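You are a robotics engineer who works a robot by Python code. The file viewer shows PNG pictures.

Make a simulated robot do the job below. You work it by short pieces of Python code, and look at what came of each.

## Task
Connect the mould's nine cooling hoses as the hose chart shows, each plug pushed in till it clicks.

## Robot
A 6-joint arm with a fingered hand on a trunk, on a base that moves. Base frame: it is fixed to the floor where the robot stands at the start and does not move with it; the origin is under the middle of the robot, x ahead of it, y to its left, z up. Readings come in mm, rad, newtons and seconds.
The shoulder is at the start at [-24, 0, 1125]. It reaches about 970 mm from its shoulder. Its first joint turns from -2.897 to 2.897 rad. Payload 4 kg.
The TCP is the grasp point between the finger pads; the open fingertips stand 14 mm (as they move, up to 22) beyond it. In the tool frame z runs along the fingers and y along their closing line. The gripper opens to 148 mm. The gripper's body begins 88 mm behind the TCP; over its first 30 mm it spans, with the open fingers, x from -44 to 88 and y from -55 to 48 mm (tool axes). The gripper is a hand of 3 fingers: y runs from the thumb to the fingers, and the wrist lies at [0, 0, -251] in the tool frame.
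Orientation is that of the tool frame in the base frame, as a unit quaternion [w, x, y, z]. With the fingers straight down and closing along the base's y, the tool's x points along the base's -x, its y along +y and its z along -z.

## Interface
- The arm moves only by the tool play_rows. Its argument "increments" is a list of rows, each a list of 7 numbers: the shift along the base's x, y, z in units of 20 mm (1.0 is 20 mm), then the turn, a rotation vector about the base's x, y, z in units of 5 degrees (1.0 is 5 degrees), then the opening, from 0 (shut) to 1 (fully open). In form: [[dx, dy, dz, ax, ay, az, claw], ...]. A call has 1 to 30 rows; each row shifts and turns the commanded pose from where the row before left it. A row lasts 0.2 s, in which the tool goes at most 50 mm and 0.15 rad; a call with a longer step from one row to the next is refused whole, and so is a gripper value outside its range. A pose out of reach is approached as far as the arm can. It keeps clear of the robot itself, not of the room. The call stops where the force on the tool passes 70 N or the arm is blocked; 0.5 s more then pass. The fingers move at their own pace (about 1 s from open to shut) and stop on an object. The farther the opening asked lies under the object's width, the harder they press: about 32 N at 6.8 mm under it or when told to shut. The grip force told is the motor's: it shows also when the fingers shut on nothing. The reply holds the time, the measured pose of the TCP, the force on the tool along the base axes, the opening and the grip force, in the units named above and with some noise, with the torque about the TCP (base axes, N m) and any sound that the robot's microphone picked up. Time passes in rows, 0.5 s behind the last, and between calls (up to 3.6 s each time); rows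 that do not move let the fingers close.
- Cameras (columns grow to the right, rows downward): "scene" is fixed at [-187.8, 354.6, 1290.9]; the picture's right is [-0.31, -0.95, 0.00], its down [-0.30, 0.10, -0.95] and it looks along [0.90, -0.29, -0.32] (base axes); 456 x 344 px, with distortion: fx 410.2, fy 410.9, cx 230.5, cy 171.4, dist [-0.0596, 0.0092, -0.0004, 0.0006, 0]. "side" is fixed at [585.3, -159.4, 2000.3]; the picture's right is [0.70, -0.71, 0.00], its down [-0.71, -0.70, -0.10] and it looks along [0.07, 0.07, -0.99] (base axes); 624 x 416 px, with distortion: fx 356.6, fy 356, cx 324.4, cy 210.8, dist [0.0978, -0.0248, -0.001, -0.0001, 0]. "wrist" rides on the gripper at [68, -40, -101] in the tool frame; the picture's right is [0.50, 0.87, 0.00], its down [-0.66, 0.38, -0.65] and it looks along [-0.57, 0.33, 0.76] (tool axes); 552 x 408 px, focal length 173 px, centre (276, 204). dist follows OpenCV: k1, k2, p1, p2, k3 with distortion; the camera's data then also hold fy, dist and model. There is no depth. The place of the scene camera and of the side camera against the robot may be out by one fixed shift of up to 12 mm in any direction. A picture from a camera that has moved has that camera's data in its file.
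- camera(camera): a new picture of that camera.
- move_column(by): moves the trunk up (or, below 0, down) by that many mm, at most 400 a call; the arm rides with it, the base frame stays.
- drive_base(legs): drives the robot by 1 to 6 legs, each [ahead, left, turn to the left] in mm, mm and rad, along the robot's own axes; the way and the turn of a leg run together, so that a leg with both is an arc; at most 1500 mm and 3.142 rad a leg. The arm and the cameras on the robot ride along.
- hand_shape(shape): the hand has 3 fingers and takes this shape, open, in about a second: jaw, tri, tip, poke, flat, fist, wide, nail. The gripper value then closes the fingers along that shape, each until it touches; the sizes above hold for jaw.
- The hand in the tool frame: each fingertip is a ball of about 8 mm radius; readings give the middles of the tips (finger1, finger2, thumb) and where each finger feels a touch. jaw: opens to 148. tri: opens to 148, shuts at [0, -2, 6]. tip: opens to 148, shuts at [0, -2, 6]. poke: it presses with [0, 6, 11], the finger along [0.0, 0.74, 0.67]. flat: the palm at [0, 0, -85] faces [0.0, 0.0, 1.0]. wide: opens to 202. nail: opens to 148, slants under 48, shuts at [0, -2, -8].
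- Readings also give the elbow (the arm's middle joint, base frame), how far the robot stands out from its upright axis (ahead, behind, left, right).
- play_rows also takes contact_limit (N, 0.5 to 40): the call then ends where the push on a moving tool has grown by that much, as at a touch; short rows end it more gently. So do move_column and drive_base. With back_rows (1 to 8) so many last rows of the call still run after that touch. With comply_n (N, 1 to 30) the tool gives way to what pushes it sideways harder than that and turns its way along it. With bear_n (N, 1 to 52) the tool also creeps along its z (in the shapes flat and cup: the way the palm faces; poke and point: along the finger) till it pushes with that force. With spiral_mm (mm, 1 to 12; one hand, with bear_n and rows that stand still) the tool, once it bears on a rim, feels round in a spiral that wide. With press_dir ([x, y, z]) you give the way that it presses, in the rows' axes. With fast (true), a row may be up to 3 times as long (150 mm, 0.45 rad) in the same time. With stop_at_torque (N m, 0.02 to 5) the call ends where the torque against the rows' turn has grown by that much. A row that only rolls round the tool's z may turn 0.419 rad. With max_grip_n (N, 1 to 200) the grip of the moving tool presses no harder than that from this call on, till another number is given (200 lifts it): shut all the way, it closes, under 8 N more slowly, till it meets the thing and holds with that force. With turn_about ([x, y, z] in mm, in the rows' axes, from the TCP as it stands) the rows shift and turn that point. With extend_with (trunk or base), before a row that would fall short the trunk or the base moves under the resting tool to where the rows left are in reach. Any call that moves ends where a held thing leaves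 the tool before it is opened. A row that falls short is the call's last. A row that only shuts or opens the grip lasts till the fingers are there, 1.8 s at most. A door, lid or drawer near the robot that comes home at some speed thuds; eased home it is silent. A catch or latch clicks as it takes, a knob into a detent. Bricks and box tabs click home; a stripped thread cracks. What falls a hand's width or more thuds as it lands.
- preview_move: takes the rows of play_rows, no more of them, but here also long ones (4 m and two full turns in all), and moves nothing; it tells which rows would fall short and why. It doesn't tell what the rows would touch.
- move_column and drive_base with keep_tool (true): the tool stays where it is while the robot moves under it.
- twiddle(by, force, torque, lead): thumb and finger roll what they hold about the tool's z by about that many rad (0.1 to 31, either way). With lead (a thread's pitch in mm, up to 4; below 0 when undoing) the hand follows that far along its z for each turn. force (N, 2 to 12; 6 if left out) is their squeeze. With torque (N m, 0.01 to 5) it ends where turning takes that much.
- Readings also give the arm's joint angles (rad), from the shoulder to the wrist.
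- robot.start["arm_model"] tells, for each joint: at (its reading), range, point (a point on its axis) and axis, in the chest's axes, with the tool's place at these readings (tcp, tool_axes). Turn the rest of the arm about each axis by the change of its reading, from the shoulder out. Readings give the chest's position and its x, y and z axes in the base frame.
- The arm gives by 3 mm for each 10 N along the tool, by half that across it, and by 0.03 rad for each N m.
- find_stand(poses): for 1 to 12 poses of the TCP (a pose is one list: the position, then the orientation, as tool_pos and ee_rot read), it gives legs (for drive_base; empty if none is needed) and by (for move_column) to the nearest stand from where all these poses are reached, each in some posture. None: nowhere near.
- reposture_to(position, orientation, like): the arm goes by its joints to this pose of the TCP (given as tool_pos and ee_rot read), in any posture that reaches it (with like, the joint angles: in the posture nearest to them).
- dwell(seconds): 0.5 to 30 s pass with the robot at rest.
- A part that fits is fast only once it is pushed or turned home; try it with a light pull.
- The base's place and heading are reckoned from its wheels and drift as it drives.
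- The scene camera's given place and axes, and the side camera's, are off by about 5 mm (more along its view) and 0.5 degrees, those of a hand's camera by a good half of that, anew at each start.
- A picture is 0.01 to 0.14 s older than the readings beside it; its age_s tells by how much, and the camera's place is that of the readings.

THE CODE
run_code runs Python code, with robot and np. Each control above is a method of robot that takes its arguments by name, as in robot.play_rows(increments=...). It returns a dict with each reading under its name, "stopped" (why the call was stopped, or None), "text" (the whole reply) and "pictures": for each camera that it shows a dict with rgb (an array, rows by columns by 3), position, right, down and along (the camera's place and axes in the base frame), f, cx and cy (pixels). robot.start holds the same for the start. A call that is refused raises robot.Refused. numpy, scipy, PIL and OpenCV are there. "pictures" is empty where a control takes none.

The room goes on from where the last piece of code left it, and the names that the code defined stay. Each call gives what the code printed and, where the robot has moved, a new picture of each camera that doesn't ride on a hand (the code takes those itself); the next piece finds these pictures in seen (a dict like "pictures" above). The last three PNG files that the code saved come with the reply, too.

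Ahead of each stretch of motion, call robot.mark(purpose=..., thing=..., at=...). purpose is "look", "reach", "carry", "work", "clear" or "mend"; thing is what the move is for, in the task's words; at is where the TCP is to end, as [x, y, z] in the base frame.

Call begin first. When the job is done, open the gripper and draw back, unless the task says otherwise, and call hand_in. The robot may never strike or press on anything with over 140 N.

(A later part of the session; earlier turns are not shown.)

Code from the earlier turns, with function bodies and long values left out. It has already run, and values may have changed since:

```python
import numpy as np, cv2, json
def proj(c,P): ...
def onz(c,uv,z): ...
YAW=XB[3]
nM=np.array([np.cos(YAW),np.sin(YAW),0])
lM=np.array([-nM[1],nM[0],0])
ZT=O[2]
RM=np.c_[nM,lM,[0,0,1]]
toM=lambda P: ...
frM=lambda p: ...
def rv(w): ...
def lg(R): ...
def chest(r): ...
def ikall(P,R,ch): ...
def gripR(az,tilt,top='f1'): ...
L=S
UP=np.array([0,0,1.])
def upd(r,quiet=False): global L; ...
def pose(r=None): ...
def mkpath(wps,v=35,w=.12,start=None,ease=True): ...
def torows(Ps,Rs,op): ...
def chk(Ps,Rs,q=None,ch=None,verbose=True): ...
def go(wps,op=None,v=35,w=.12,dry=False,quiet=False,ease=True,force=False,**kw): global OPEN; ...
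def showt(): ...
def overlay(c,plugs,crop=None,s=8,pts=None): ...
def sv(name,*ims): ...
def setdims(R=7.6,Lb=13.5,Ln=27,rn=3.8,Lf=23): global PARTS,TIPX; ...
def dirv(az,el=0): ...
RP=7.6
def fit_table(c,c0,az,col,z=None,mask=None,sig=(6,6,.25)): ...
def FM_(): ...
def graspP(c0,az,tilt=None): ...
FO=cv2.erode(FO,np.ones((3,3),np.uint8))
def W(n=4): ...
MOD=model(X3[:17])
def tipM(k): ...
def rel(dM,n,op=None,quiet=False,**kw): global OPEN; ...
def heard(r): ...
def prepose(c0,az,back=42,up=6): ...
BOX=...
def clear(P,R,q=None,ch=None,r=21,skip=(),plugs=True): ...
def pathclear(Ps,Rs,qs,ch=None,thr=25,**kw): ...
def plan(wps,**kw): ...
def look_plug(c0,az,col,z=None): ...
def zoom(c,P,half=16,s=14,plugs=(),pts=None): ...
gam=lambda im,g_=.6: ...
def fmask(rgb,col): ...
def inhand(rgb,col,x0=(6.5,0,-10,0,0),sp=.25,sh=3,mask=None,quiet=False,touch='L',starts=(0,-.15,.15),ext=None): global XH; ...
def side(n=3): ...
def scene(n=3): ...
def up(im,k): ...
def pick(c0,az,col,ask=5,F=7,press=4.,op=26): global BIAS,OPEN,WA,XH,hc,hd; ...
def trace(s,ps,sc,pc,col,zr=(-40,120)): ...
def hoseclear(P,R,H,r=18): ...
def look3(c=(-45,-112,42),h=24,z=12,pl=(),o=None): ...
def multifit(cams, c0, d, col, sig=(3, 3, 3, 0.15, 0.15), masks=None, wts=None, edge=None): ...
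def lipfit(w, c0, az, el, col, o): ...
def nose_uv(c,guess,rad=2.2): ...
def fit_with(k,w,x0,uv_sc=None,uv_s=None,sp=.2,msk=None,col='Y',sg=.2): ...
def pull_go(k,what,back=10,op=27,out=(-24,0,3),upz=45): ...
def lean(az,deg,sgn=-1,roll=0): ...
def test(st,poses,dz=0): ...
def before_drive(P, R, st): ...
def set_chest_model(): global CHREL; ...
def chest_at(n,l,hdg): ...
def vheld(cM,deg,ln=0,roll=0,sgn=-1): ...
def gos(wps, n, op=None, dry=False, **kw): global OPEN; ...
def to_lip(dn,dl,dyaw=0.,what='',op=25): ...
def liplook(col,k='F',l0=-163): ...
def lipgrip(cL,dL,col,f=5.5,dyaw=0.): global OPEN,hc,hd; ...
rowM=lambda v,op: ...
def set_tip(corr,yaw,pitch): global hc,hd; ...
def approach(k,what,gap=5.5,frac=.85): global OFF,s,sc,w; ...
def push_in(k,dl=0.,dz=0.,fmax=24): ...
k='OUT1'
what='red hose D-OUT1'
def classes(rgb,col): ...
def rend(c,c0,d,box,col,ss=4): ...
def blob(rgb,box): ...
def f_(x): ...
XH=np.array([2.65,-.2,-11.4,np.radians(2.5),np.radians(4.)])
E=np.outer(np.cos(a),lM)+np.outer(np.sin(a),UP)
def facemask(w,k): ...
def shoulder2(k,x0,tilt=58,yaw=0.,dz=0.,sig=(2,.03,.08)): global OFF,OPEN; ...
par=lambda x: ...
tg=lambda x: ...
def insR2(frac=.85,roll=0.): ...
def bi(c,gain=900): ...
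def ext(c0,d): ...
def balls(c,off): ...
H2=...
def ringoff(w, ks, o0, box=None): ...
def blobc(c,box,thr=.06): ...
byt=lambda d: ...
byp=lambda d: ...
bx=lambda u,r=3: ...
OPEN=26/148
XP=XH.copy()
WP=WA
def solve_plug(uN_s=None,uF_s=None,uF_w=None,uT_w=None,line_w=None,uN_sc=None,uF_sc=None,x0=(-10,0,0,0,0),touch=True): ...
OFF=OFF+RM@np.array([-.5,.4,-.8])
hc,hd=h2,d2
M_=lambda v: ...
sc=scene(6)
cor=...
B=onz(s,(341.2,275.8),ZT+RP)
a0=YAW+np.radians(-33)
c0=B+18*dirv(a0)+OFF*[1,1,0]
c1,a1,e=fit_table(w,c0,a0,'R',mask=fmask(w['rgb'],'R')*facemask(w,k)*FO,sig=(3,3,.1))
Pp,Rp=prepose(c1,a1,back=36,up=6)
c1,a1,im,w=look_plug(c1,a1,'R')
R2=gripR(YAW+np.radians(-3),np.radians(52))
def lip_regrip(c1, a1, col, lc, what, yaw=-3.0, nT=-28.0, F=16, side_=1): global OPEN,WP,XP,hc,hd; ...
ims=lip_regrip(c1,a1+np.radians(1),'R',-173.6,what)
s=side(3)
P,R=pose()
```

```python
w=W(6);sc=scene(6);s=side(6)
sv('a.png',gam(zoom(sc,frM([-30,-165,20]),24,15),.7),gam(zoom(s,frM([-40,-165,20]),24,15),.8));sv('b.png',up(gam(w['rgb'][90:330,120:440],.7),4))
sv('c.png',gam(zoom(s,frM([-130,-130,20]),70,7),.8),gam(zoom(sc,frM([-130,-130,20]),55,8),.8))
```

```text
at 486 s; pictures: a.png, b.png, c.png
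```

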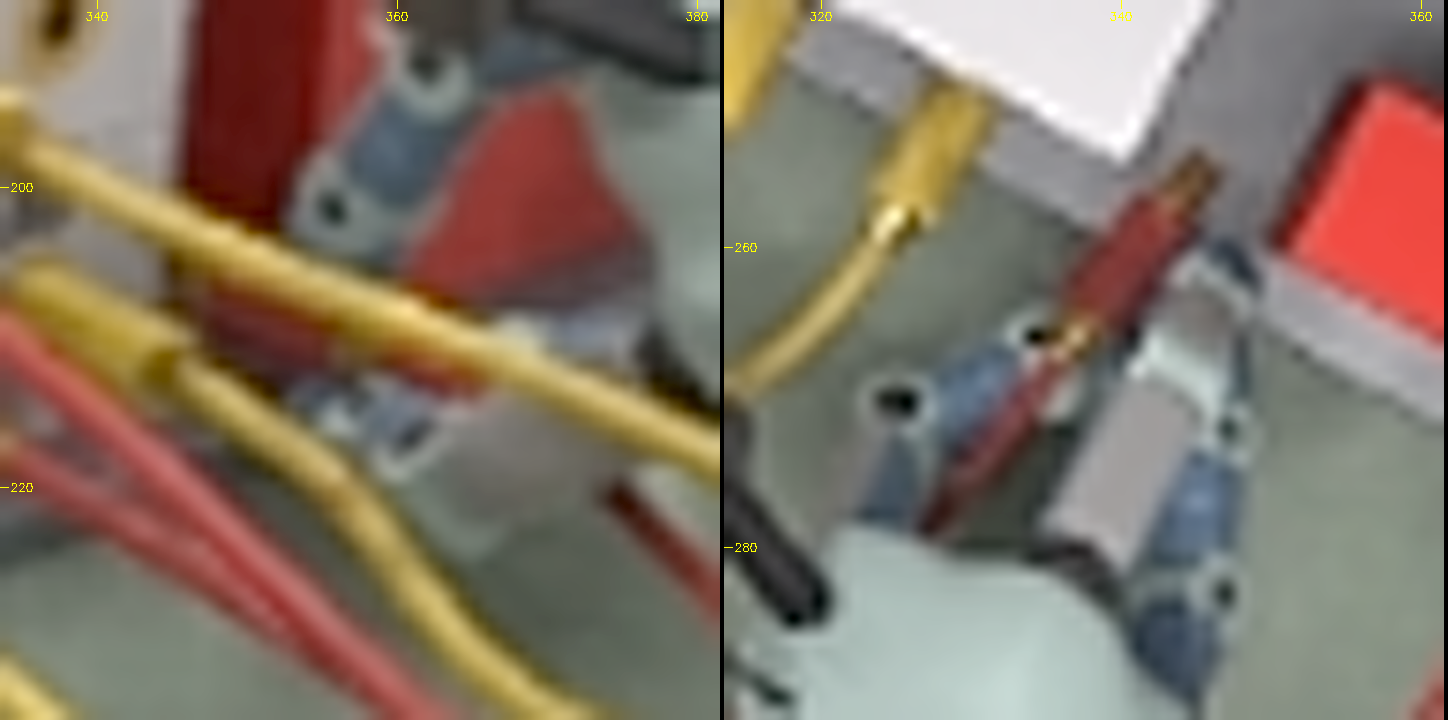

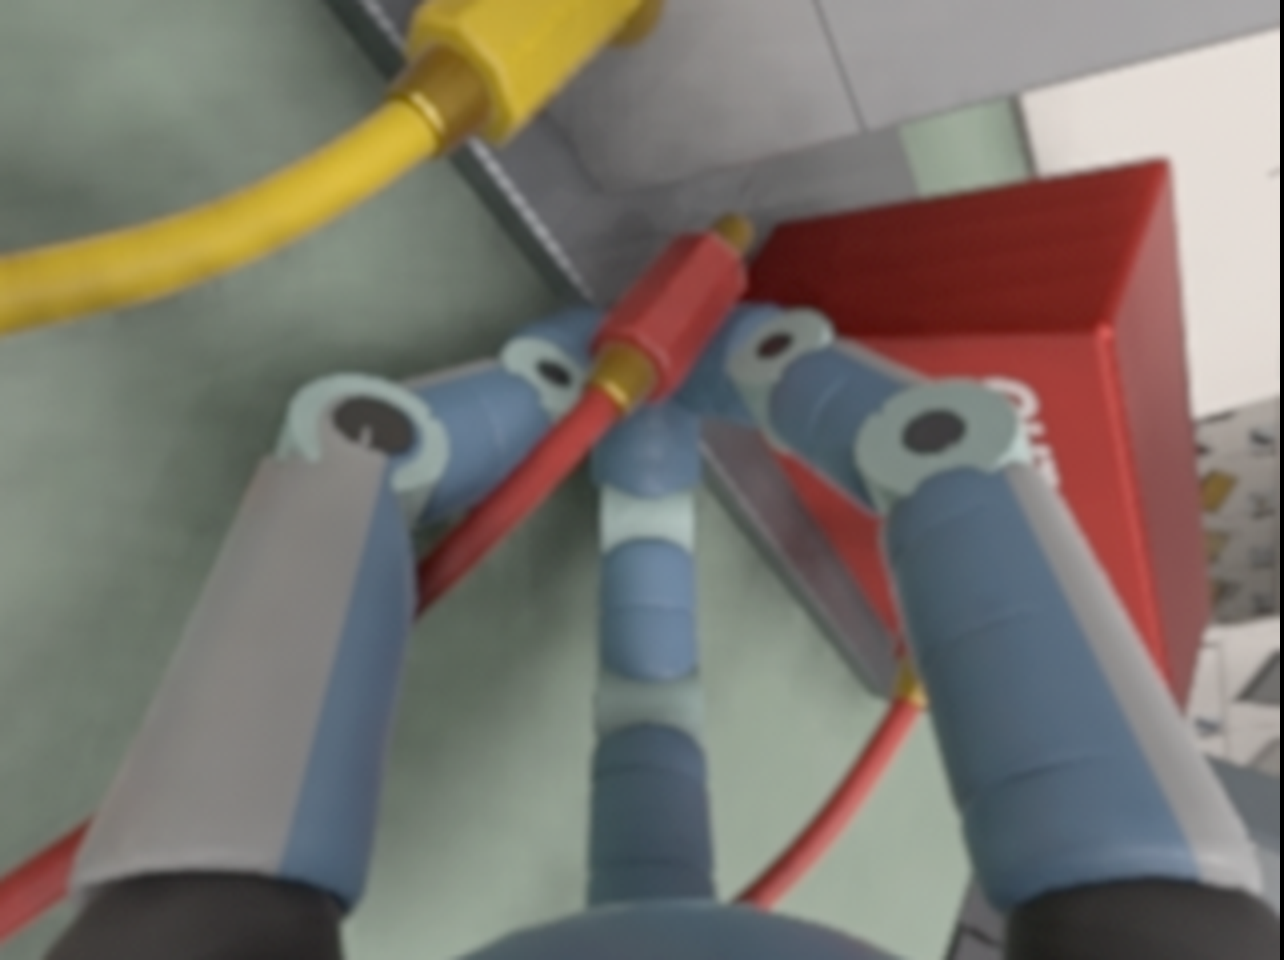

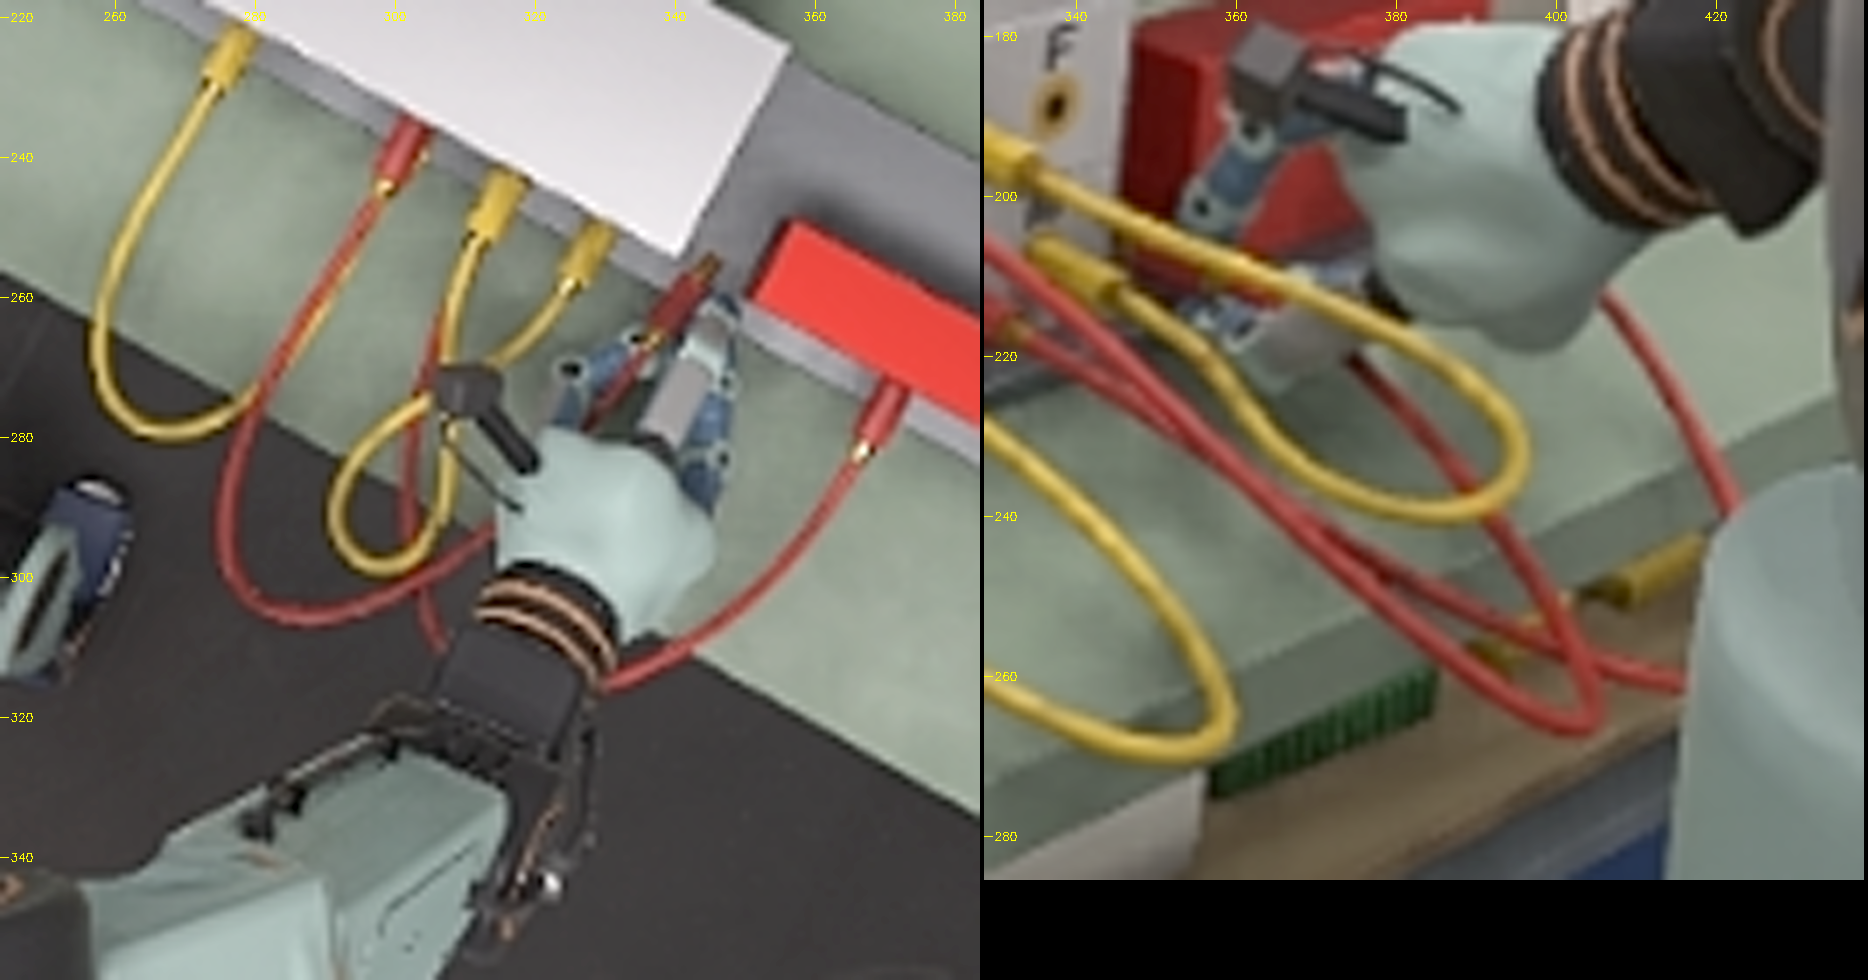

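```python
HY2=np.array([[-45,-111,33],[-58,-107,33],[-70,-102,32],[-82,-95,32],[-96,-87,33],[-110,-78,33],[-125,-71,33],[-141,-68,34],[-160,-72,37],[-174,-85,42],[-172,-102,47],[-159,-110,54],[-143,-108,59],[-128,-102,64],[-112,-94,69],[-97,-86,73],[-79,-80,77],[-64,-73,80],[-48,-69,82]],float)
P,R=pose()
for n_,l_,az_,tl in((-40,-168,0,25),(-42,-170,5,22),(-45,-170,0,22),(-48,-172,0,20),(-45,-168,8,22)):
    R2=gripR(YAW+np.radians(az_),np.radians(tl));P2=frM([n_,l_,30])
    print((n_,l_,az_,tl),{a_:(round(float(b_[0]),1),b_[1]) for a_,b_ in clear(P2+3*nM-1.5*lM,R2,r=36).items() if b_[0]<15},hoseclear(P2,R2,HY2,36)[:2],[q.round(2).tolist() for q in ikall(P2,R2,chest(L)) if q[4]<0])
```

```text
(-40, -168, 0, 25) {'mould': (13.7, 6), 'red': (0.8, 5), 'table': (11.4, 11), 'plugM': (13.0, 22)} (np.float64(6.2), 23) [[1.03, 0.75, 1.87, -2.0, -0.43, 2.29]]
(-42, -170, 5, 22) {'mould': (12.4, 5), 'red': (2.3, 5), 'table': (12.4, 11)} (np.float64(12.6), 23) [[1.03, 0.76, 1.82, -2.21, -0.47, 2.42]]
(-45, -170, 0, 22) {'red': (-1.2, 5), 'table': (12.4, 11)} (np.float64(9.8), 24) [[1.03, 0.75, 1.85, -2.17, -0.42, 2.46]]
(-48, -172, 0, 20) {'red': (-3.0, 5), 'table': (13.0, 11)} (np.float64(12.4), 23) [[1.02, 0.75, 1.83, -2.28, -0.43, 2.57]]
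(-45, -168, 8, 22) {'mould': (8.2, 3), 'red': (6.4, 5), 'table': (12.4, 11)} (np.float64(13.5), 23) [[1.04, 0.76, 1.81, -2.23, -0.49, 2.37]]
at 486 s; pictures: none, as the robot has not moved
```

```python
P,R=pose();R2=gripR(YAW+np.radians(-5),np.radians(21));P2=frM([-66,-192,28])
robot.mark(purpose='mend',thing='red hose D-OUT1, let the slipped plug down onto the table',at=list(map(float,P2)))
wp=[(P+RM@np.array([-14,0,8]),R),(frM([-56,-186,29]),rv(lg(R2@R.T)*.3)@R),(P2,R2)]
Ps,Rs=mkpath(wp,v=8,w=.06);ok,qs=chk(Ps,Rs);n=len(Ps)-1
ops=np.where(np.arange(n)<5,0,58/148);pathclear(Ps[:6],Rs[:6],qs[:6],r=8);pathclear(Ps[6:],Rs[6:],qs[6:],r=36);print(hoseclear(P2,R2,H2,36)[:2],hoseclear(P2,R2,HY2,36)[:2])
OPEN=58/148;r=upd(robot.play_rows(increments=torows(Ps,Rs,ops)),True);print(r['stopped'],FM_());showt()
w=W(3);sc=scene(4);s=side(4)
sv('a.png',gam(zoom(sc,frM([-70,-190,35]),30,12),.7),gam(zoom(s,frM([-70,-190,35]),30,12),.8));sv('b.png',up(gam(w['rgb'][100:380,110:470],.7),3))
```

```text
rows 13 ikerr 0.0002 margin 0.47 maxstep 0.19 minJ6 0.41 qend [ 1.07  0.75  1.85 -2.2  -0.41  2.53]
clear {'red': (8.4, 'sph3', 'row0'), 'plate': (2.5, 'sph20', 'row0'), 'table': (4.4, 'sph11', 'row0'), 'plugM': (18.7, 'sph25', 'row0')}
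clear {'red': (8.5, 'sph3', 'row7'), 'plate': (23.3, 'sph0', 'row7'), 'table': (5.5, 'sph11', 'row0')}
(np.float64(-1.1), 13) (np.float64(32.6), 26)
None [0.76 0.08 0.2 ]
tips(f,s,h) [[28.5, -0.7, 23.8], [-6.7, 32.4, -18.4], [-7.7, -31.4, -18.3]] touch []
at 489 s; pictures: scene, side, a.png, b.png
```

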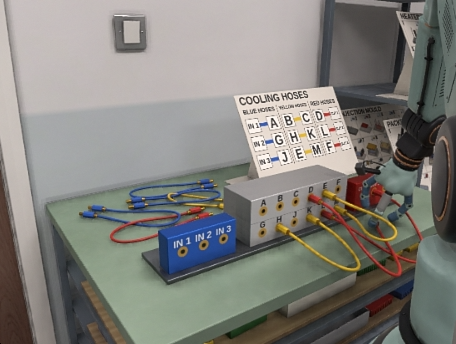

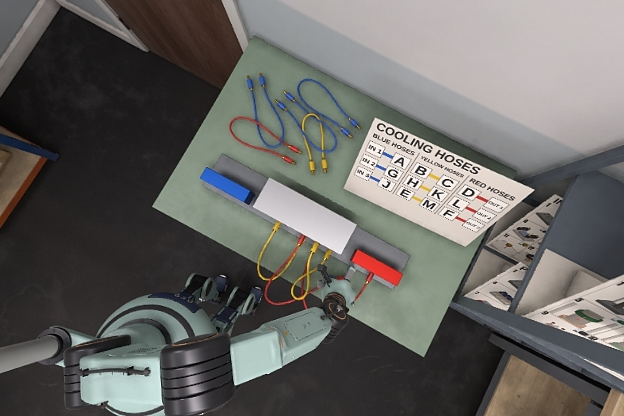

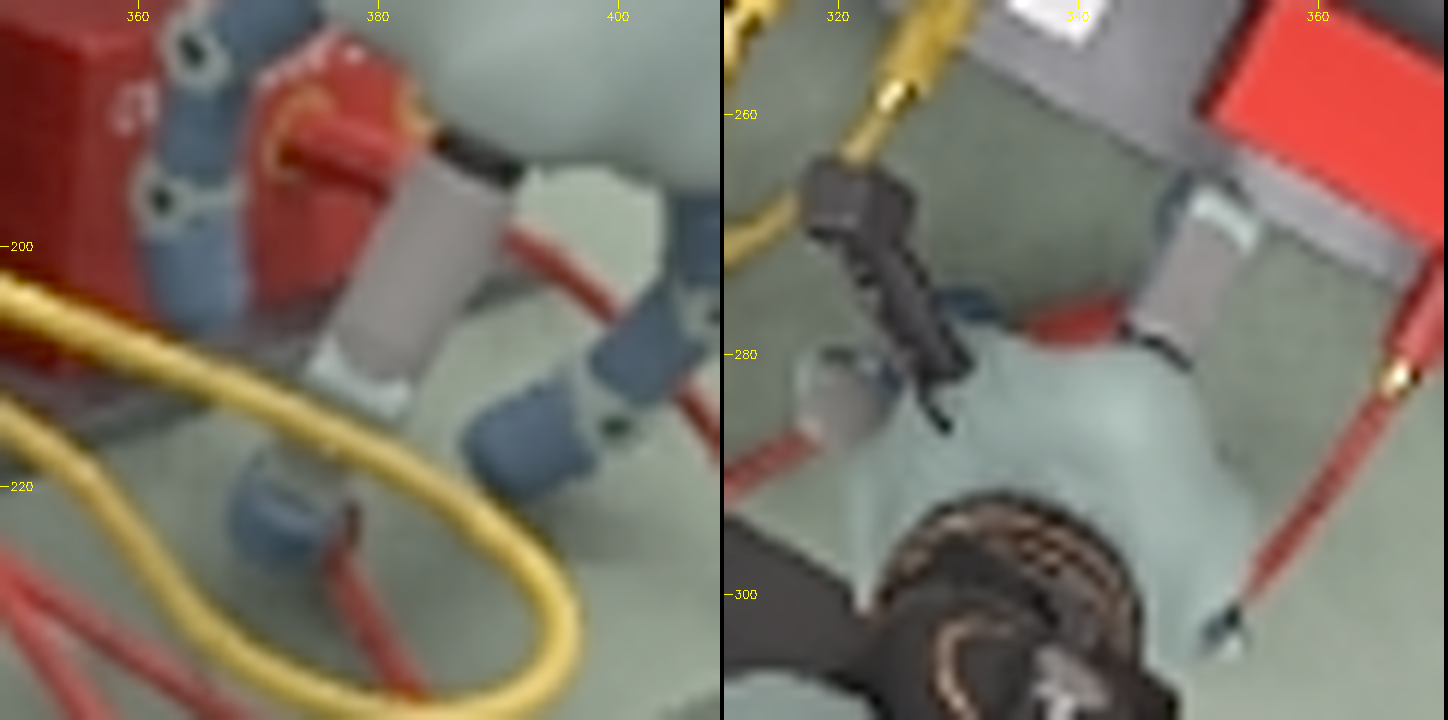

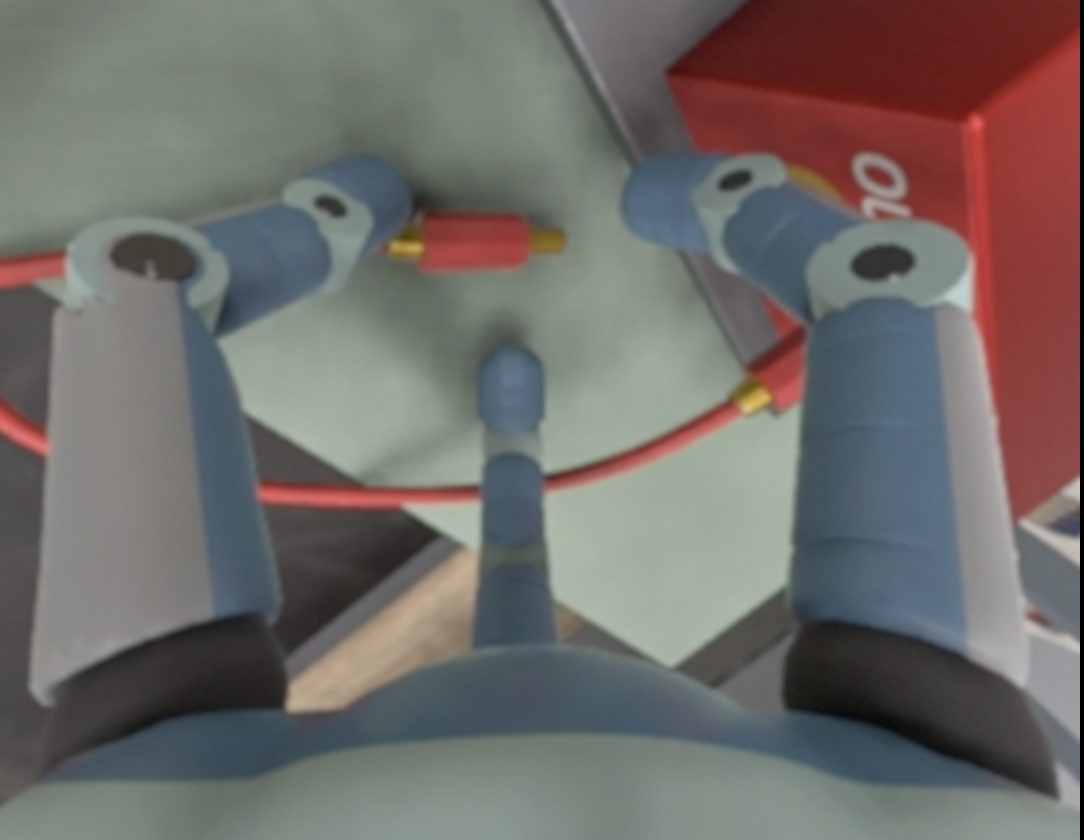

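```python
w=W(4);c1,a1,e=fit_table(w,frM([-62,-178,RP]),YAW+np.radians(-43),'R',mask=fmask(w['rgb'],'R'));print(toM(c1),np.degrees(a1-YAW),e)
Pp,Rp=prepose(c1,a1,back=36,up=6);P,R=pose()
Rm=gripR(YAW+np.radians(-15),np.radians(40))
wp=[(P+RM@np.array([-8,6,16]),rv(lg(Rm@R.T)*.45)@R),((P+Pp)/2+14*UP,Rm),(Pp,Rp)]
robot.mark(purpose='mend',thing='red hose D-OUT1, pick the plug up again',at=list(map(float,graspP(c1,a1)[0])))
plan(wp,r=26,v=12,w=.085);Ps,Rs=mkpath(wp,v=12,w=.085);print(min(hoseclear(p,r_,HY2,24)[0] for p,r_ in zip(Ps,Rs)),hoseclear(*graspP(c1,a1),HY2,22))
ok,qs=chk(Ps,Rs);n=len(Ps)-1;OPEN=26/148
if ok and np.abs(np.diff(qs,axis=0)).max()<.3:
    r=upd(robot.play_rows(increments=torows(Ps,Rs,np.where(np.arange(n)<3,58/148,OPEN))),True);print(r['stopped'],FM_())
    c1,a1,im,w=look_plug(c1,a1,'R');sv('a.png',gam(im,.75));showt();print(ringoff(w,['OUT1'],OFF))
```

```text
[ -66.1  -183.36    7.6 ] -42.808204379190926 0.008035450850124018
rows 13 ikerr 0.0002 margin 0.19 maxstep 0.27 minJ6 0.40 qend [ 0.95  0.71  2.37 -0.08 -0.86  1.12]
clear {'red': (16.0, 'sph3', 'row0'), 'plate': (23.6, 'sph0', 'row0'), 'table': (10.9, 'sph11', 'row0')}
-9.6 (np.float64(-14.7), 29, array([-112.,  -94.,   69.]))
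rows 13 ikerr 0.0002 margin 0.19 maxstep 0.27 minJ6 0.40 qend [ 0.95  0.71  2.37 -0.08 -0.86  1.12]
None [-0.62 -0.33  0.7 ]
wrist fit M [ -65.48 -182.91    7.6 ] dir -44.3 moved [0.6 0.5 0. ] err 0.031 dP [ 0.69 -1.16  1.84]
tips(f,s,h) [[18.2, 0.9, 12.1], [-2.0, 17.2, -11.8], [-2.7, -18.3, -12.3]] touch []
[('OUT1', 27, array([3.36, 1.82]), 0.95)]
at 492 s; pictures: scene, side, a.png
```

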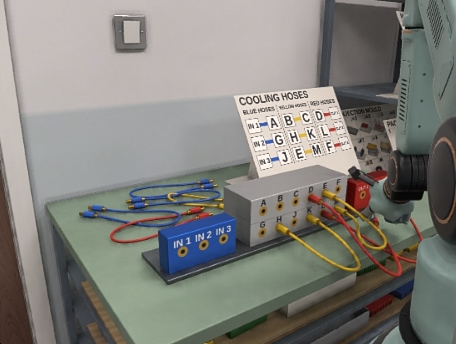

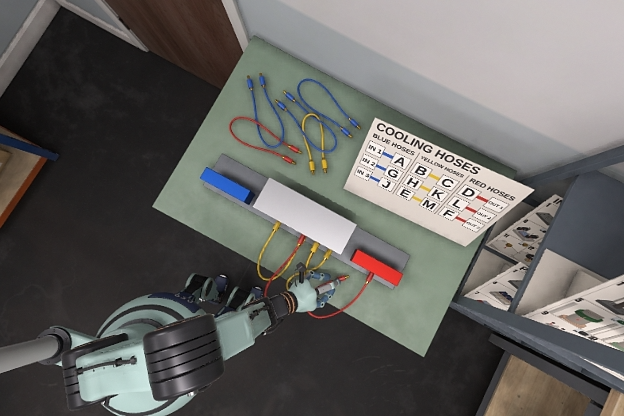

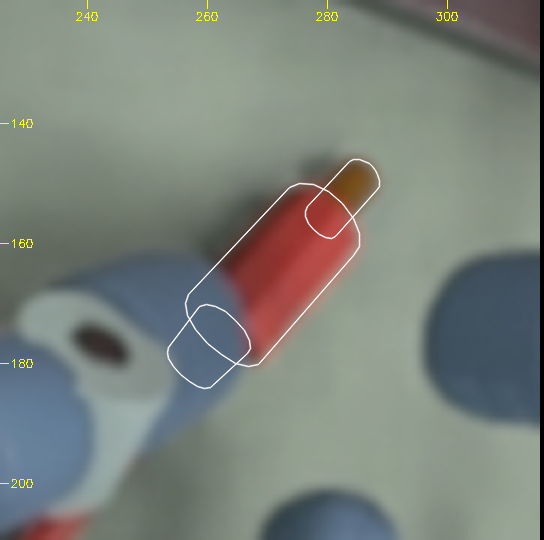

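```python
def lip_regrip(c1,a1,col,lc,what,yaw=-7.,nT=-28.5,F=15,side_=1,zT=21.8,op=23):
    global OPEN,hc,hd,XP,WP,w
    im=pick(c1-1.5*dirv(a1),a1,col,F=5,ask=6.5,press=2.5);XP=XH.copy();WP=WA
    T_=L.get('touch') or []
    if sum(t is not None and not isinstance(t,str) for t in T_)<2 or abs(XH[2]+10)>3.5:print('CHECK pick');return [im]
    P,R=pose();R2=gripR(YAW+np.radians(yaw),np.radians(52));dy=dirv(YAW+np.radians(yaw))
    P2=frM([nT+7,lc,0])-max(3.5,min(9,XH[0]))*dy;P2[2]=ZT+28.0
    Rm=rv(lg(R2@R.T)*.65)@R;M2=lambda v:P2+RM@np.array(v,float)
    wp=[(P+RM@np.array([-1,0,10]),rv(lg(R2@R.T)*.1)@R),(M2([-17,-1*side_,4]),Rm),(M2([-7,3*side_,3.5]),R2),(M2([-1,1.5*side_,2]),R2),(P2,R2)]
    robot.mark(purpose='carry',thing=what+', plug onto the lip for a firm grip',at=list(map(float,P2)))
    r=go(wp,v=10,w=.11,quiet=True,ease=False);print('at lip',r['stopped'],toM(pose()[0]).round(1),FM_().round(1));showt()
    if r['stopped']:return [im]
    w1=W(1);P=pose()[0];d=np.array([nT-toM(P)[0],0,zT-toM(P)[2]]);d[0]=np.clip(d[0],-3,3);d[1]=d[0]*np.tan(np.radians(yaw));d[2]=np.clip(d[2],-7,-5)
    robot.mark(purpose='reach',thing=what+', firm grip on the plug at the lip',at=list(map(float,P+RM@d)))
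    o_=op/148;rows=[rowM([0,0,0],o_),rowM(d,o_),rowM([0,0,0],o_),rowM([0,0,.01],0)]+[rowM([0,0,0],0)]*2
    OPEN=0;r=upd(robot.play_rows(increments=rows,max_grip_n=F),True);print('regrip',r['stopped'],r['gripper_force'],r['grip_width'],FM_().round(1),toM(pose()[0]).round(1));showt()
    w=W(2);hc,hd,im2=inhand(w['rgb'],col,x0=(6,0,-4,0,-.08),sp=.2,starts=(0,),mask=facemask(w,'OUT1' if lc<0 else 'IN1'));P,R=pose()
    print('centre',toM(P+R@hc).round(1),'axis',((R@hd)@RM).round(2))
    return [im,gam(overlay(w1,[],(240,140,325,230),6),.7),im2]
ims=lip_regrip(c1,a1+np.radians(1),'R',-171.2,what);sv('a.png',*ims)
s=side(2);P,R=pose();sv('b.png',gam(zoom(s,P+R@hc-OFF,14,22,plugs=[(P+R@hc-OFF,R@hd)]),.8))
```

```text
STOPPED stopped in row 5: the force on the tool changed by as much as was asked; the commanded pose now lies on the row's line, as far along as the tool got
down: TCP-Pg [0.7 0.7 2.3] F [-1.1  0.4  2.2]
tips(f,s,h) [[18.2, 0.9, 12.1], [-2.0, 17.2, -11.8], [-2.7, -18.3, -12.3]] touch []
grip 5.3 13.1 [-0.2  0.2  0.9] None tcp z 19.2
tips(f,s,h) [[8.2, -0.2, 3.1], [1.2, 13.6, -6.6], [-0.7, -14.0, -10.7]] touch [[11.3, -1.3, -3.2], [1.0, 7.7, -8.0], [0.6, -8.5, -11.1]]
in hand [  9.25  -1.12 -11.09] yaw,pitch [-5.43 -1.44] tip [ 36.62  -3.72 -11.78] alts [(0.046, -1.4)] res [ 0.22 -1.07]
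at lip None [ -29.9 -172.3   28.7] [-0.7 -0.1  1.9]
tips(f,s,h) [[8.2, -0.2, 3.1], [1.2, 13.6, -6.6], [-0.7, -14.0, -10.7]] touch [[13.0, -1.6, -3.1], [1.0, 7.9, -7.5], [-0.0, -7.9, -10.5]]
regrip None 14.8 16.7 [-0.2  0.3  2.8] [ -27.  -170.3   19.6]
tips(f,s,h) [[13.7, 0.1, 9.8], [0.5, 10.5, -6.4], [-0.8, -12.1, -8.4]] touch [[18.5, -0.6, 4.3], [1.6, 6.0, -4.1], [-0.4, -8.2, -5.6]]
in hand [10.46 -1.38 -2.79] yaw,pitch [ 2.31 -5.79] tip [37.79 -0.28 -5.56] alts [(0.066, -5.8)] res [-1.82 -1.02]
centre [ -16.4 -170.3   17.2] axis [ 0.98 -0.16 -0.07]
at 501 s; pictures: scene, side, a.png, b.png
```

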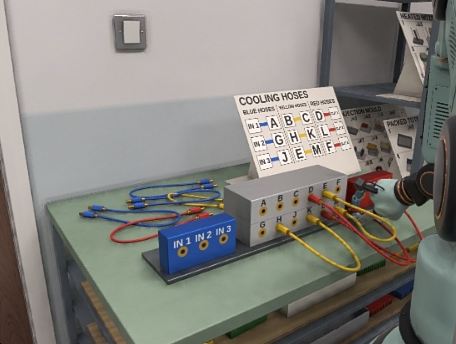

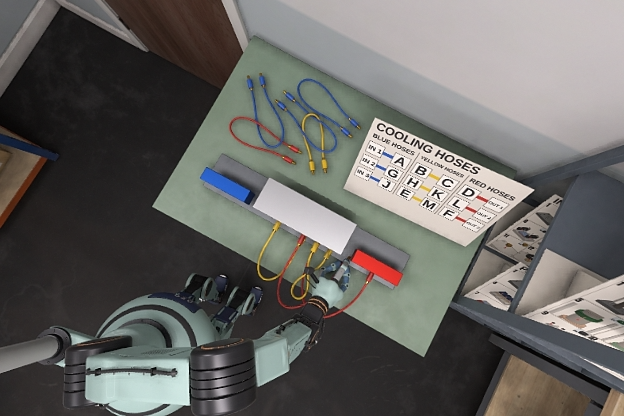

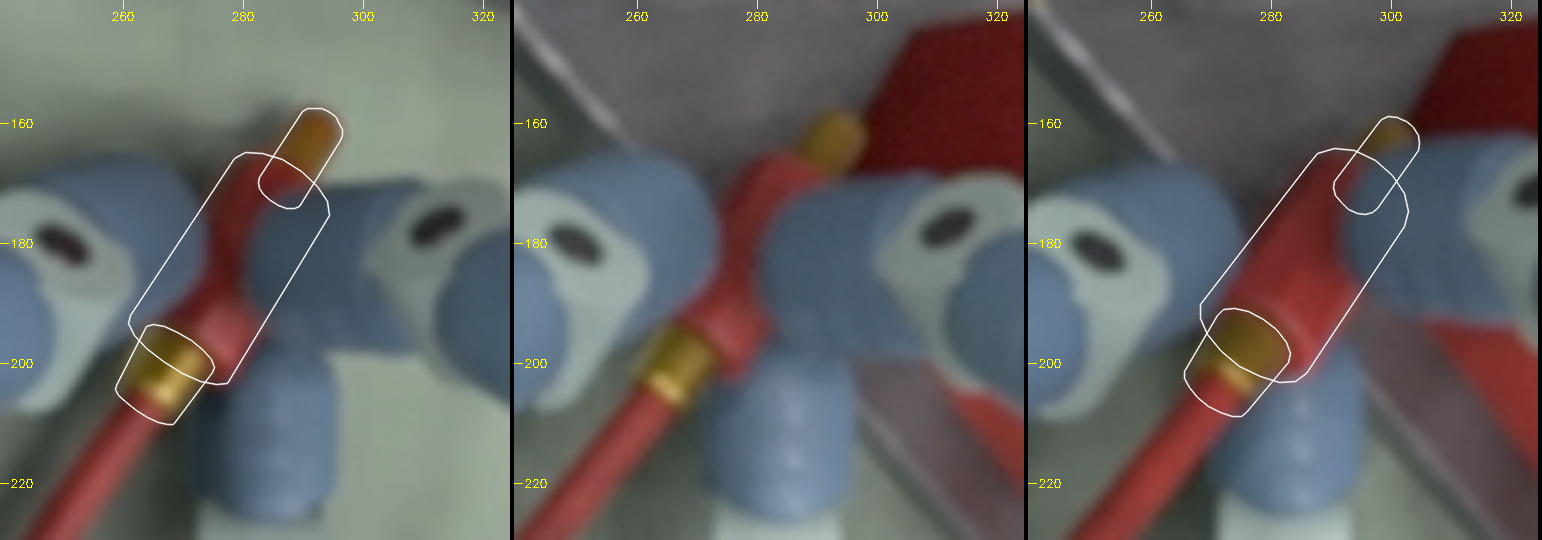

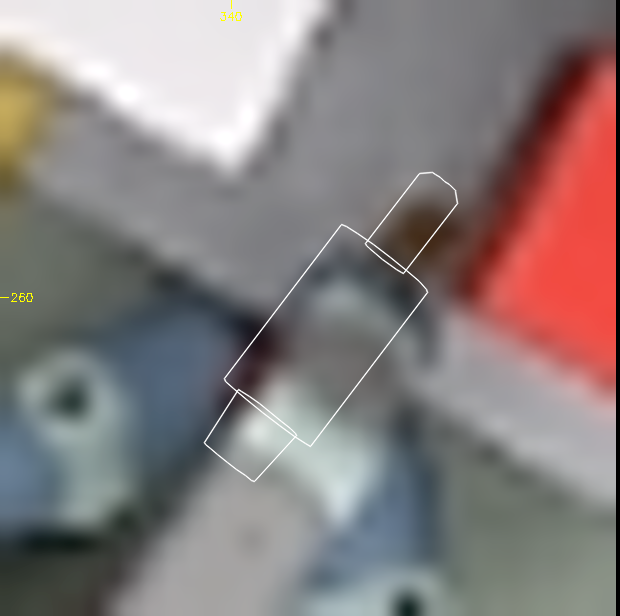

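```python
w=W(1);hc,hd,im=inhand(w['rgb'],'R',x0=XH,sp=.1,starts=(0,),mask=facemask(w,k),touch=None);P,R=pose()
if abs(XH[1])<3.5 and abs(XH[3])<.15:
    Ri=rv(nM*np.radians(-5))@gripR(YAW+np.radians(2.5),np.radians(58));OFF=RM@np.array([-3.,1.5,1.6])
    Pi=MOD[k]+OFF-10*nM+2*UP-Ri@(hc+TIPX*hd)
    robot.mark(purpose='carry',thing=what+', plug to OUT1',at=list(map(float,Pi)))
    wp=[(P+RM@np.array([-6,1,7]),R),(P+RM@np.array([-21,-3,19]),rv(lg(Ri@R.T)*.4)@R),(Pi,Ri)]
    print(((Pi-P)@RM).round(1))
    r=go(wp,v=13,w=.1,quiet=True);print(r['stopped'],FM_(),r['grip_width'],r['gripper_force']);showt()
    w=W(2);sc=scene(4);s=side(3);P,R=pose();print(ringoff(w,['OUT1','OUT3'],OFF),tipM(k),(R@hd)@RM)
    pl=[(P+R@hc-OFF,R@hd)]
    sv('a.png',im,gam(overlay(w,[(P+R@hc,R@hd)],(250,140,330,222),8,proj(w,MOD[k]+OFF+11.4*E)),.55))
    sv('b.png',gam(zoom(sc,MOD[k]-24*nM,12,26,plugs=pl),.6),zoom(bi(sc,1500),MOD[k]-24*nM,12,26),gam(zoom(s,MOD[k]-30*nM,12,26,plugs=pl),.7))
else:sv('a.png',im)
```

```text
in hand [10.27 -1.05 -3.6 ] yaw,pitch [ 2.35 -9.32] tip [37.39  0.07 -8.05] alts [(0.068, -9.3)] res []
[-23.7 -40.8  34.2]
None [ 0.31  0.32 -0.7 ] 16.3 10.7
tips(f,s,h) [[12.8, 0.3, 9.7], [0.5, 9.9, -7.4], [-1.5, -13.0, -9.0]] touch [[12.2, -0.4, 4.0], [0.3, 5.1, -6.2], [0.4, -7.6, -5.8]]
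[('OUT1', 32, array([0.81, 0.45]), 0.76), ('OUT3', 14, array([1.2 , 1.98]), 0.87)] [-12.79  -0.82   1.53] [ 1.    0.   -0.02]
at 503 s; pictures: scene, side, a.png, b.png
```

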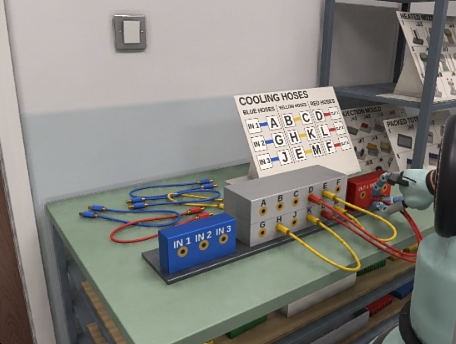

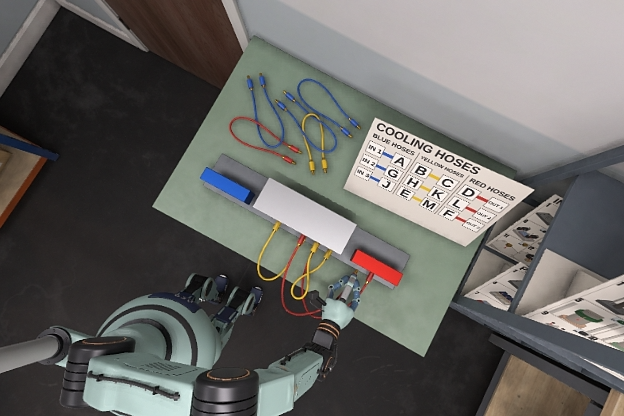

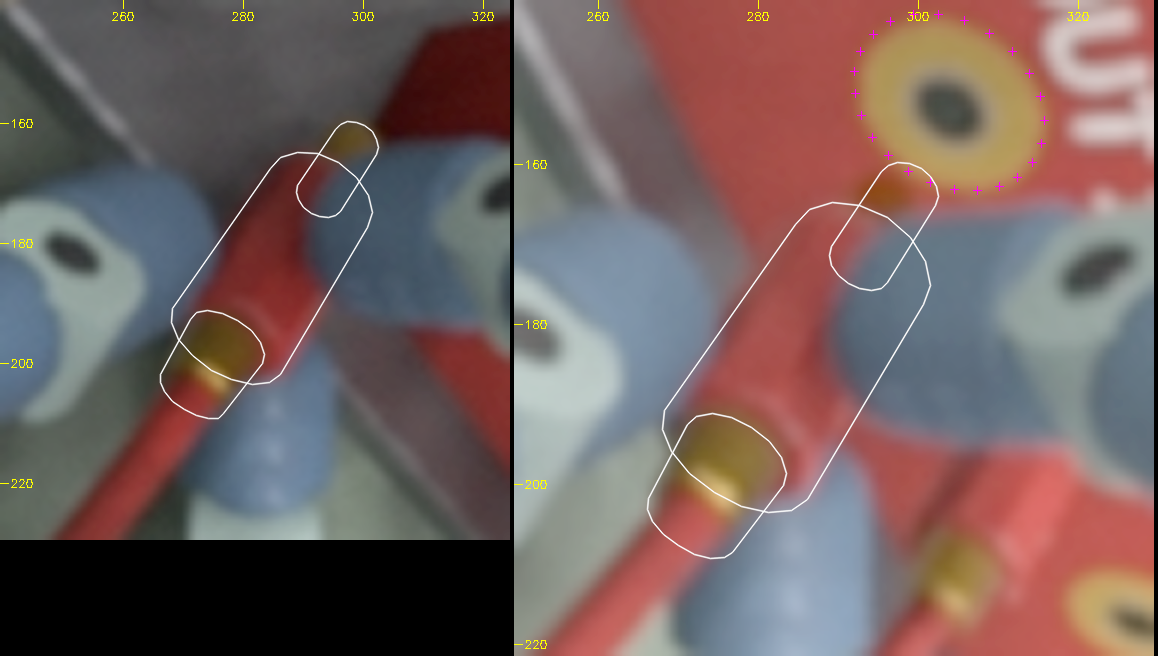

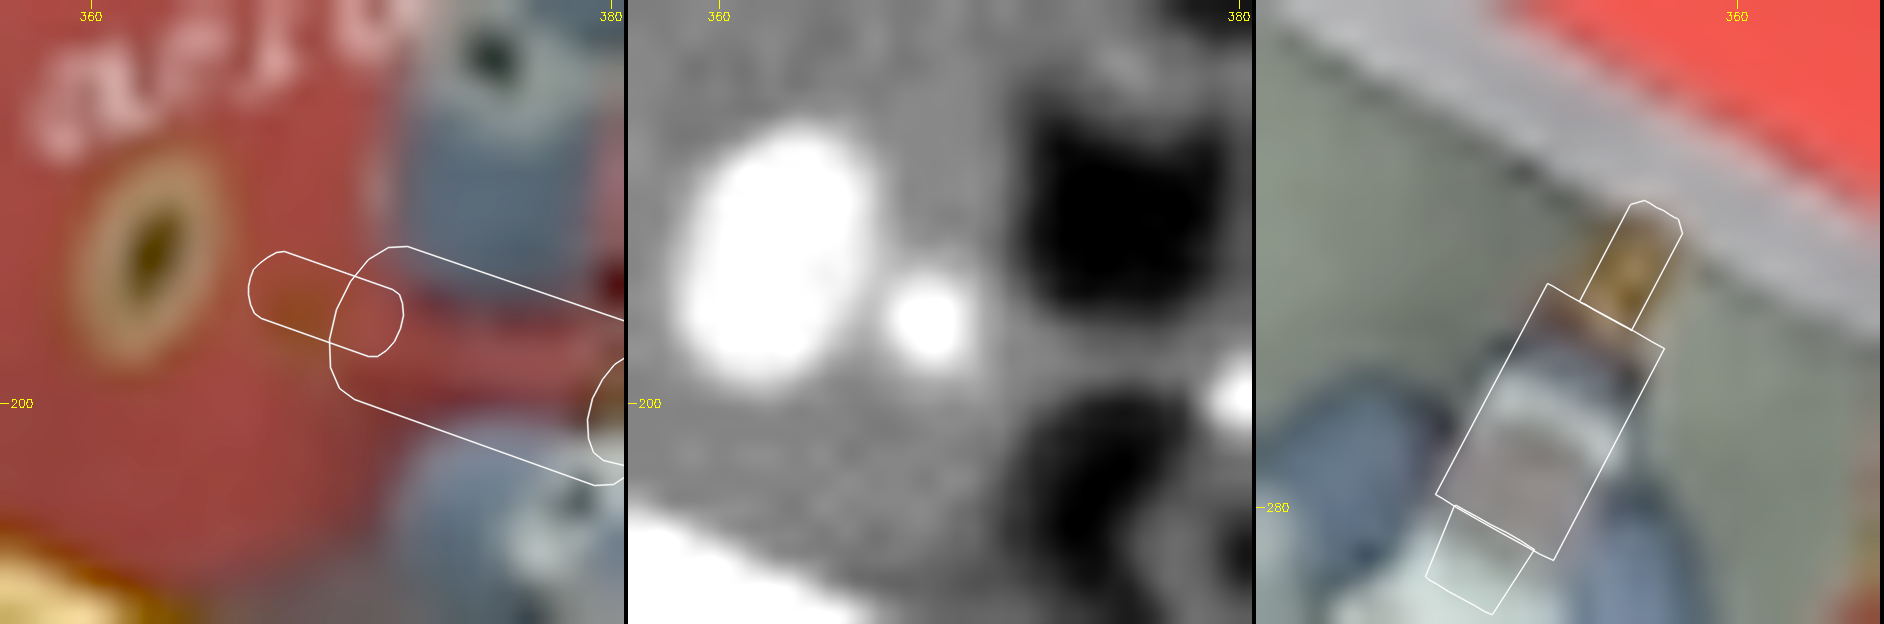

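```python
OFF=OFF+RM@np.array([-.3,.6,.3])
u=proj(s,[P+R@(hc+20.8*hd)-OFF]);uN=blobc(s,bx(u[0]),.1);print(uN)
hc,hd=solve_plug(uN_s=uN,uF_w=np.array([275.2,197.6]),uT_w=np.array([296.6,164.0]),uN_sc=np.array([368.6,196.9]),x0=(-12,0,0,0,-.05))
t=tipM(k);ax=(R@hd)@RM
if np.abs(t[1:]).max()<5:
    robot.mark(purpose='work',thing=what+', plug into '+k,at=list(map(float,P+RM@np.array([13.7-t[0],-t[1],-t[2]]))))
    c=np.array([0,-t[1],-t[2]+.6]);M_=lambda v:P+RM@np.array(v,float)
    wp=[(M_(c+[-t[0]-4,0,0]),R),(M_(c+[-t[0]+3,0,0]),R),(M_(c+[-t[0]+7,ax[1]*22,ax[2]*22]),R),(M_(c+[-t[0]+13,ax[1]*26,ax[2]*26]),R)]
    r=go(wp,v=3,ease=False,contact_limit=7,quiet=True);print(tipM(k),FM_(),heard(r),r['gripper_force']);showt()
    w=W(2);sc=scene(3);s=side(2);P,R=pose();pl=[(P+R@hc-OFF,R@hd)]
    sv('b.png',gam(overlay(w,[(P+R@hc,R@hd)],(255,145,325,220),8,proj(w,MOD[k]+OFF+11*E)),.6),gam(zoom(sc,MOD[k]-18*nM,12,24,plugs=pl),.6),gam(zoom(s,MOD[k]-18*nM,12,24,plugs=pl),.7))
```

```text
[355.68 271.2 ]
tip [-13.4  -1.9  -1.3] yaw,pitch [-2.7 -6.5] res [ 1.8 -1.6  0.2  1.8  0.1 -0.7  1.4  0.2  0.7  2.2 -1. ] sd [0.5 0.6 0.5]
in hand [ 9.6 -1.9 -3.5] [ 0.96  0.08 -0.25]
STOPPED stopped in row 10: the force on the tool changed by as much as was asked; the commanded pose now lies on the row's line, as far along as the tool got
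[ 6.16 -0.8   1.9 ] [-2.13  0.54  2.5 ] [] 14.7
tips(f,s,h) [[12.3, 0.9, 8.3], [0.5, 9.9, -7.4], [-0.3, -12.2, -8.7]] touch [[15.2, -0.2, 2.3], [0.8, 5.8, -6.2], [-1.2, -7.6, -6.2]]
at 505 s; pictures: scene, side, b.png
```

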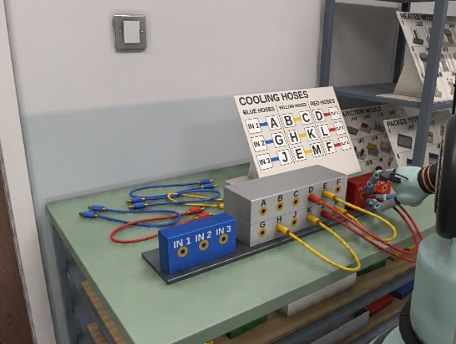

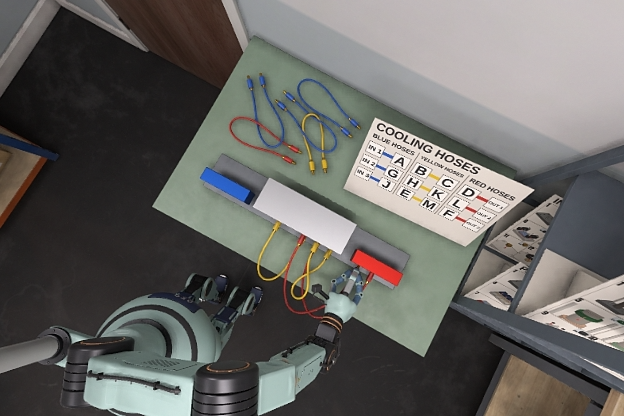

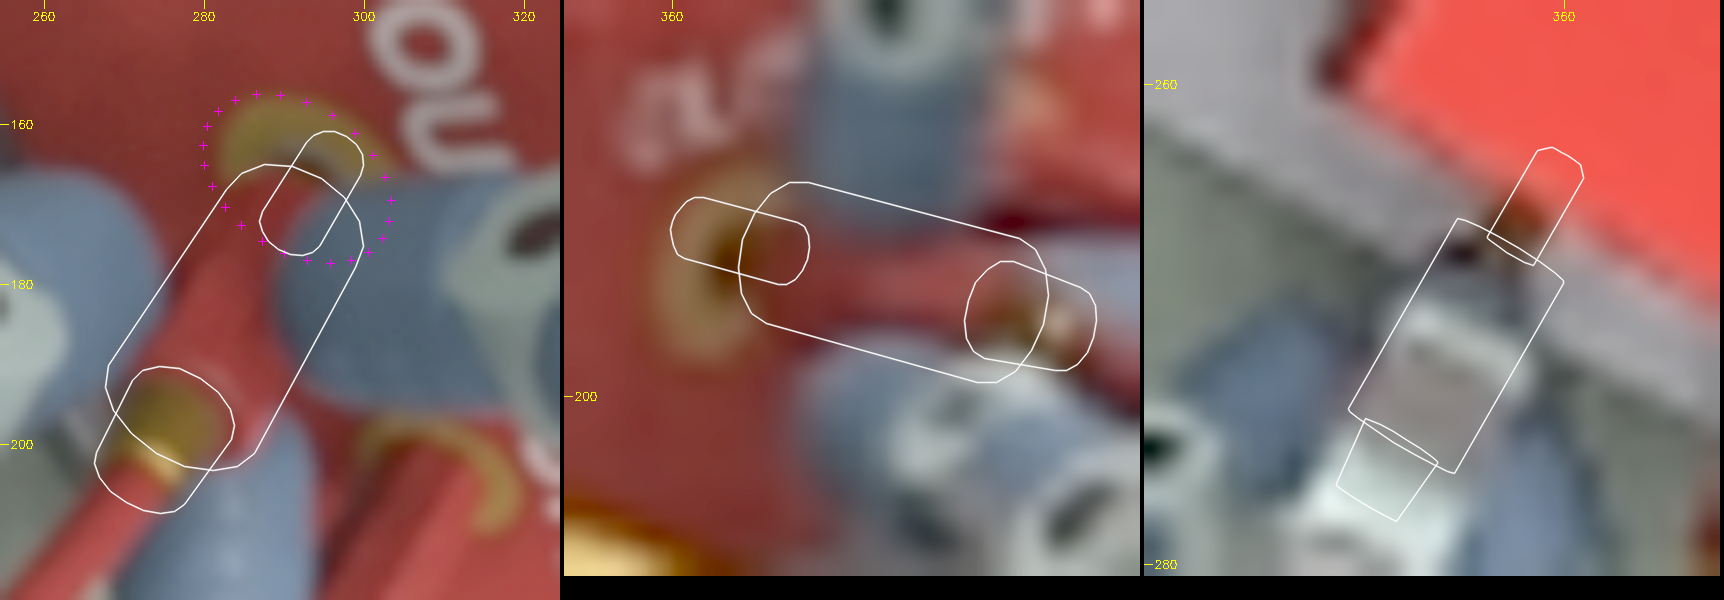

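```python
P,R=pose();pv=MOD[k]+OFF+2*nM
Q=rv(nM*np.radians(-4))@rv(-lM*np.radians(6));print((Q@R@hd)@RM)
P1=pv+Q@(P-pv)+3*nM;R1=Q@R
print(((P1-P)@RM).round(1),{a_:(round(float(b_[0]),1),b_[1]) for a_,b_ in clear(P1+7*nM-OFF,R1,r=13).items() if b_[0]<10})
r=go([(P1,R1),(P1+6*nM,R1)],v=2.5,w=.045,ease=False,quiet=True);F=FM_();print(tipM(k),F,heard(r),r['gripper_force']);showt();snap=bool(heard(r))
for i in range(4):
    if snap or F[0]<-22:break
    r=rel([3.5,np.clip(.3*F[1],-1,1),np.clip(.3*F[2],-1,1)],1,quiet=True);F=FM_();print(i,tipM(k).round(1),F.round(1),heard(r),r['gripper_force']);snap=bool(heard(r))
showt();w=W(2);sc=scene(3);s=side(2);P,R=pose();pl=[(P+R@hc-OFF,R@hd)]
sv('b.png',gam(overlay(w,[],(255,145,325,220),8,proj(w,MOD[k]+OFF+11*E)),.6),gam(zoom(sc,MOD[k]-18*nM,12,24),.6),gam(zoom(s,MOD[k]-18*nM,12,24,plugs=pl),.7))
```

```text
[ 1.   -0.05 -0.  ]
[ 2.4  0.3 -3.4] {'red': (0.2, 0), 'plugOUT2': (-3.9, 14)}
[ 9.64 -0.53  1.57] [-11.02   1.57   4.6 ] [] 15.0
tips(f,s,h) [[12.3, 0.7, 9.6], [0.5, 9.9, -7.4], [-0.3, -12.2, -8.7]] touch [[15.3, -0.4, 2.2], [0.4, 5.7, -4.6], [-1.2, -8.9, -5.5]]
0 [11.  -0.3  1.9] [-16.1  -1.9   2.5] [] 15.1
1 [16.8 -0.9  2. ] [-14.3  -0.8   3.7] ['heard: snap'] 14.6
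tips(f,s,h) [[10.3, 1.1, 8.7], [-1.2, 9.5, -7.8], [-0.9, -13.6, -9.7]] touch [[13.1, -2.4, 2.0], [-0.6, 5.8, -6.4], [0.0, -8.0, -6.3]]
at 508 s; pictures: scene, side, b.png
```

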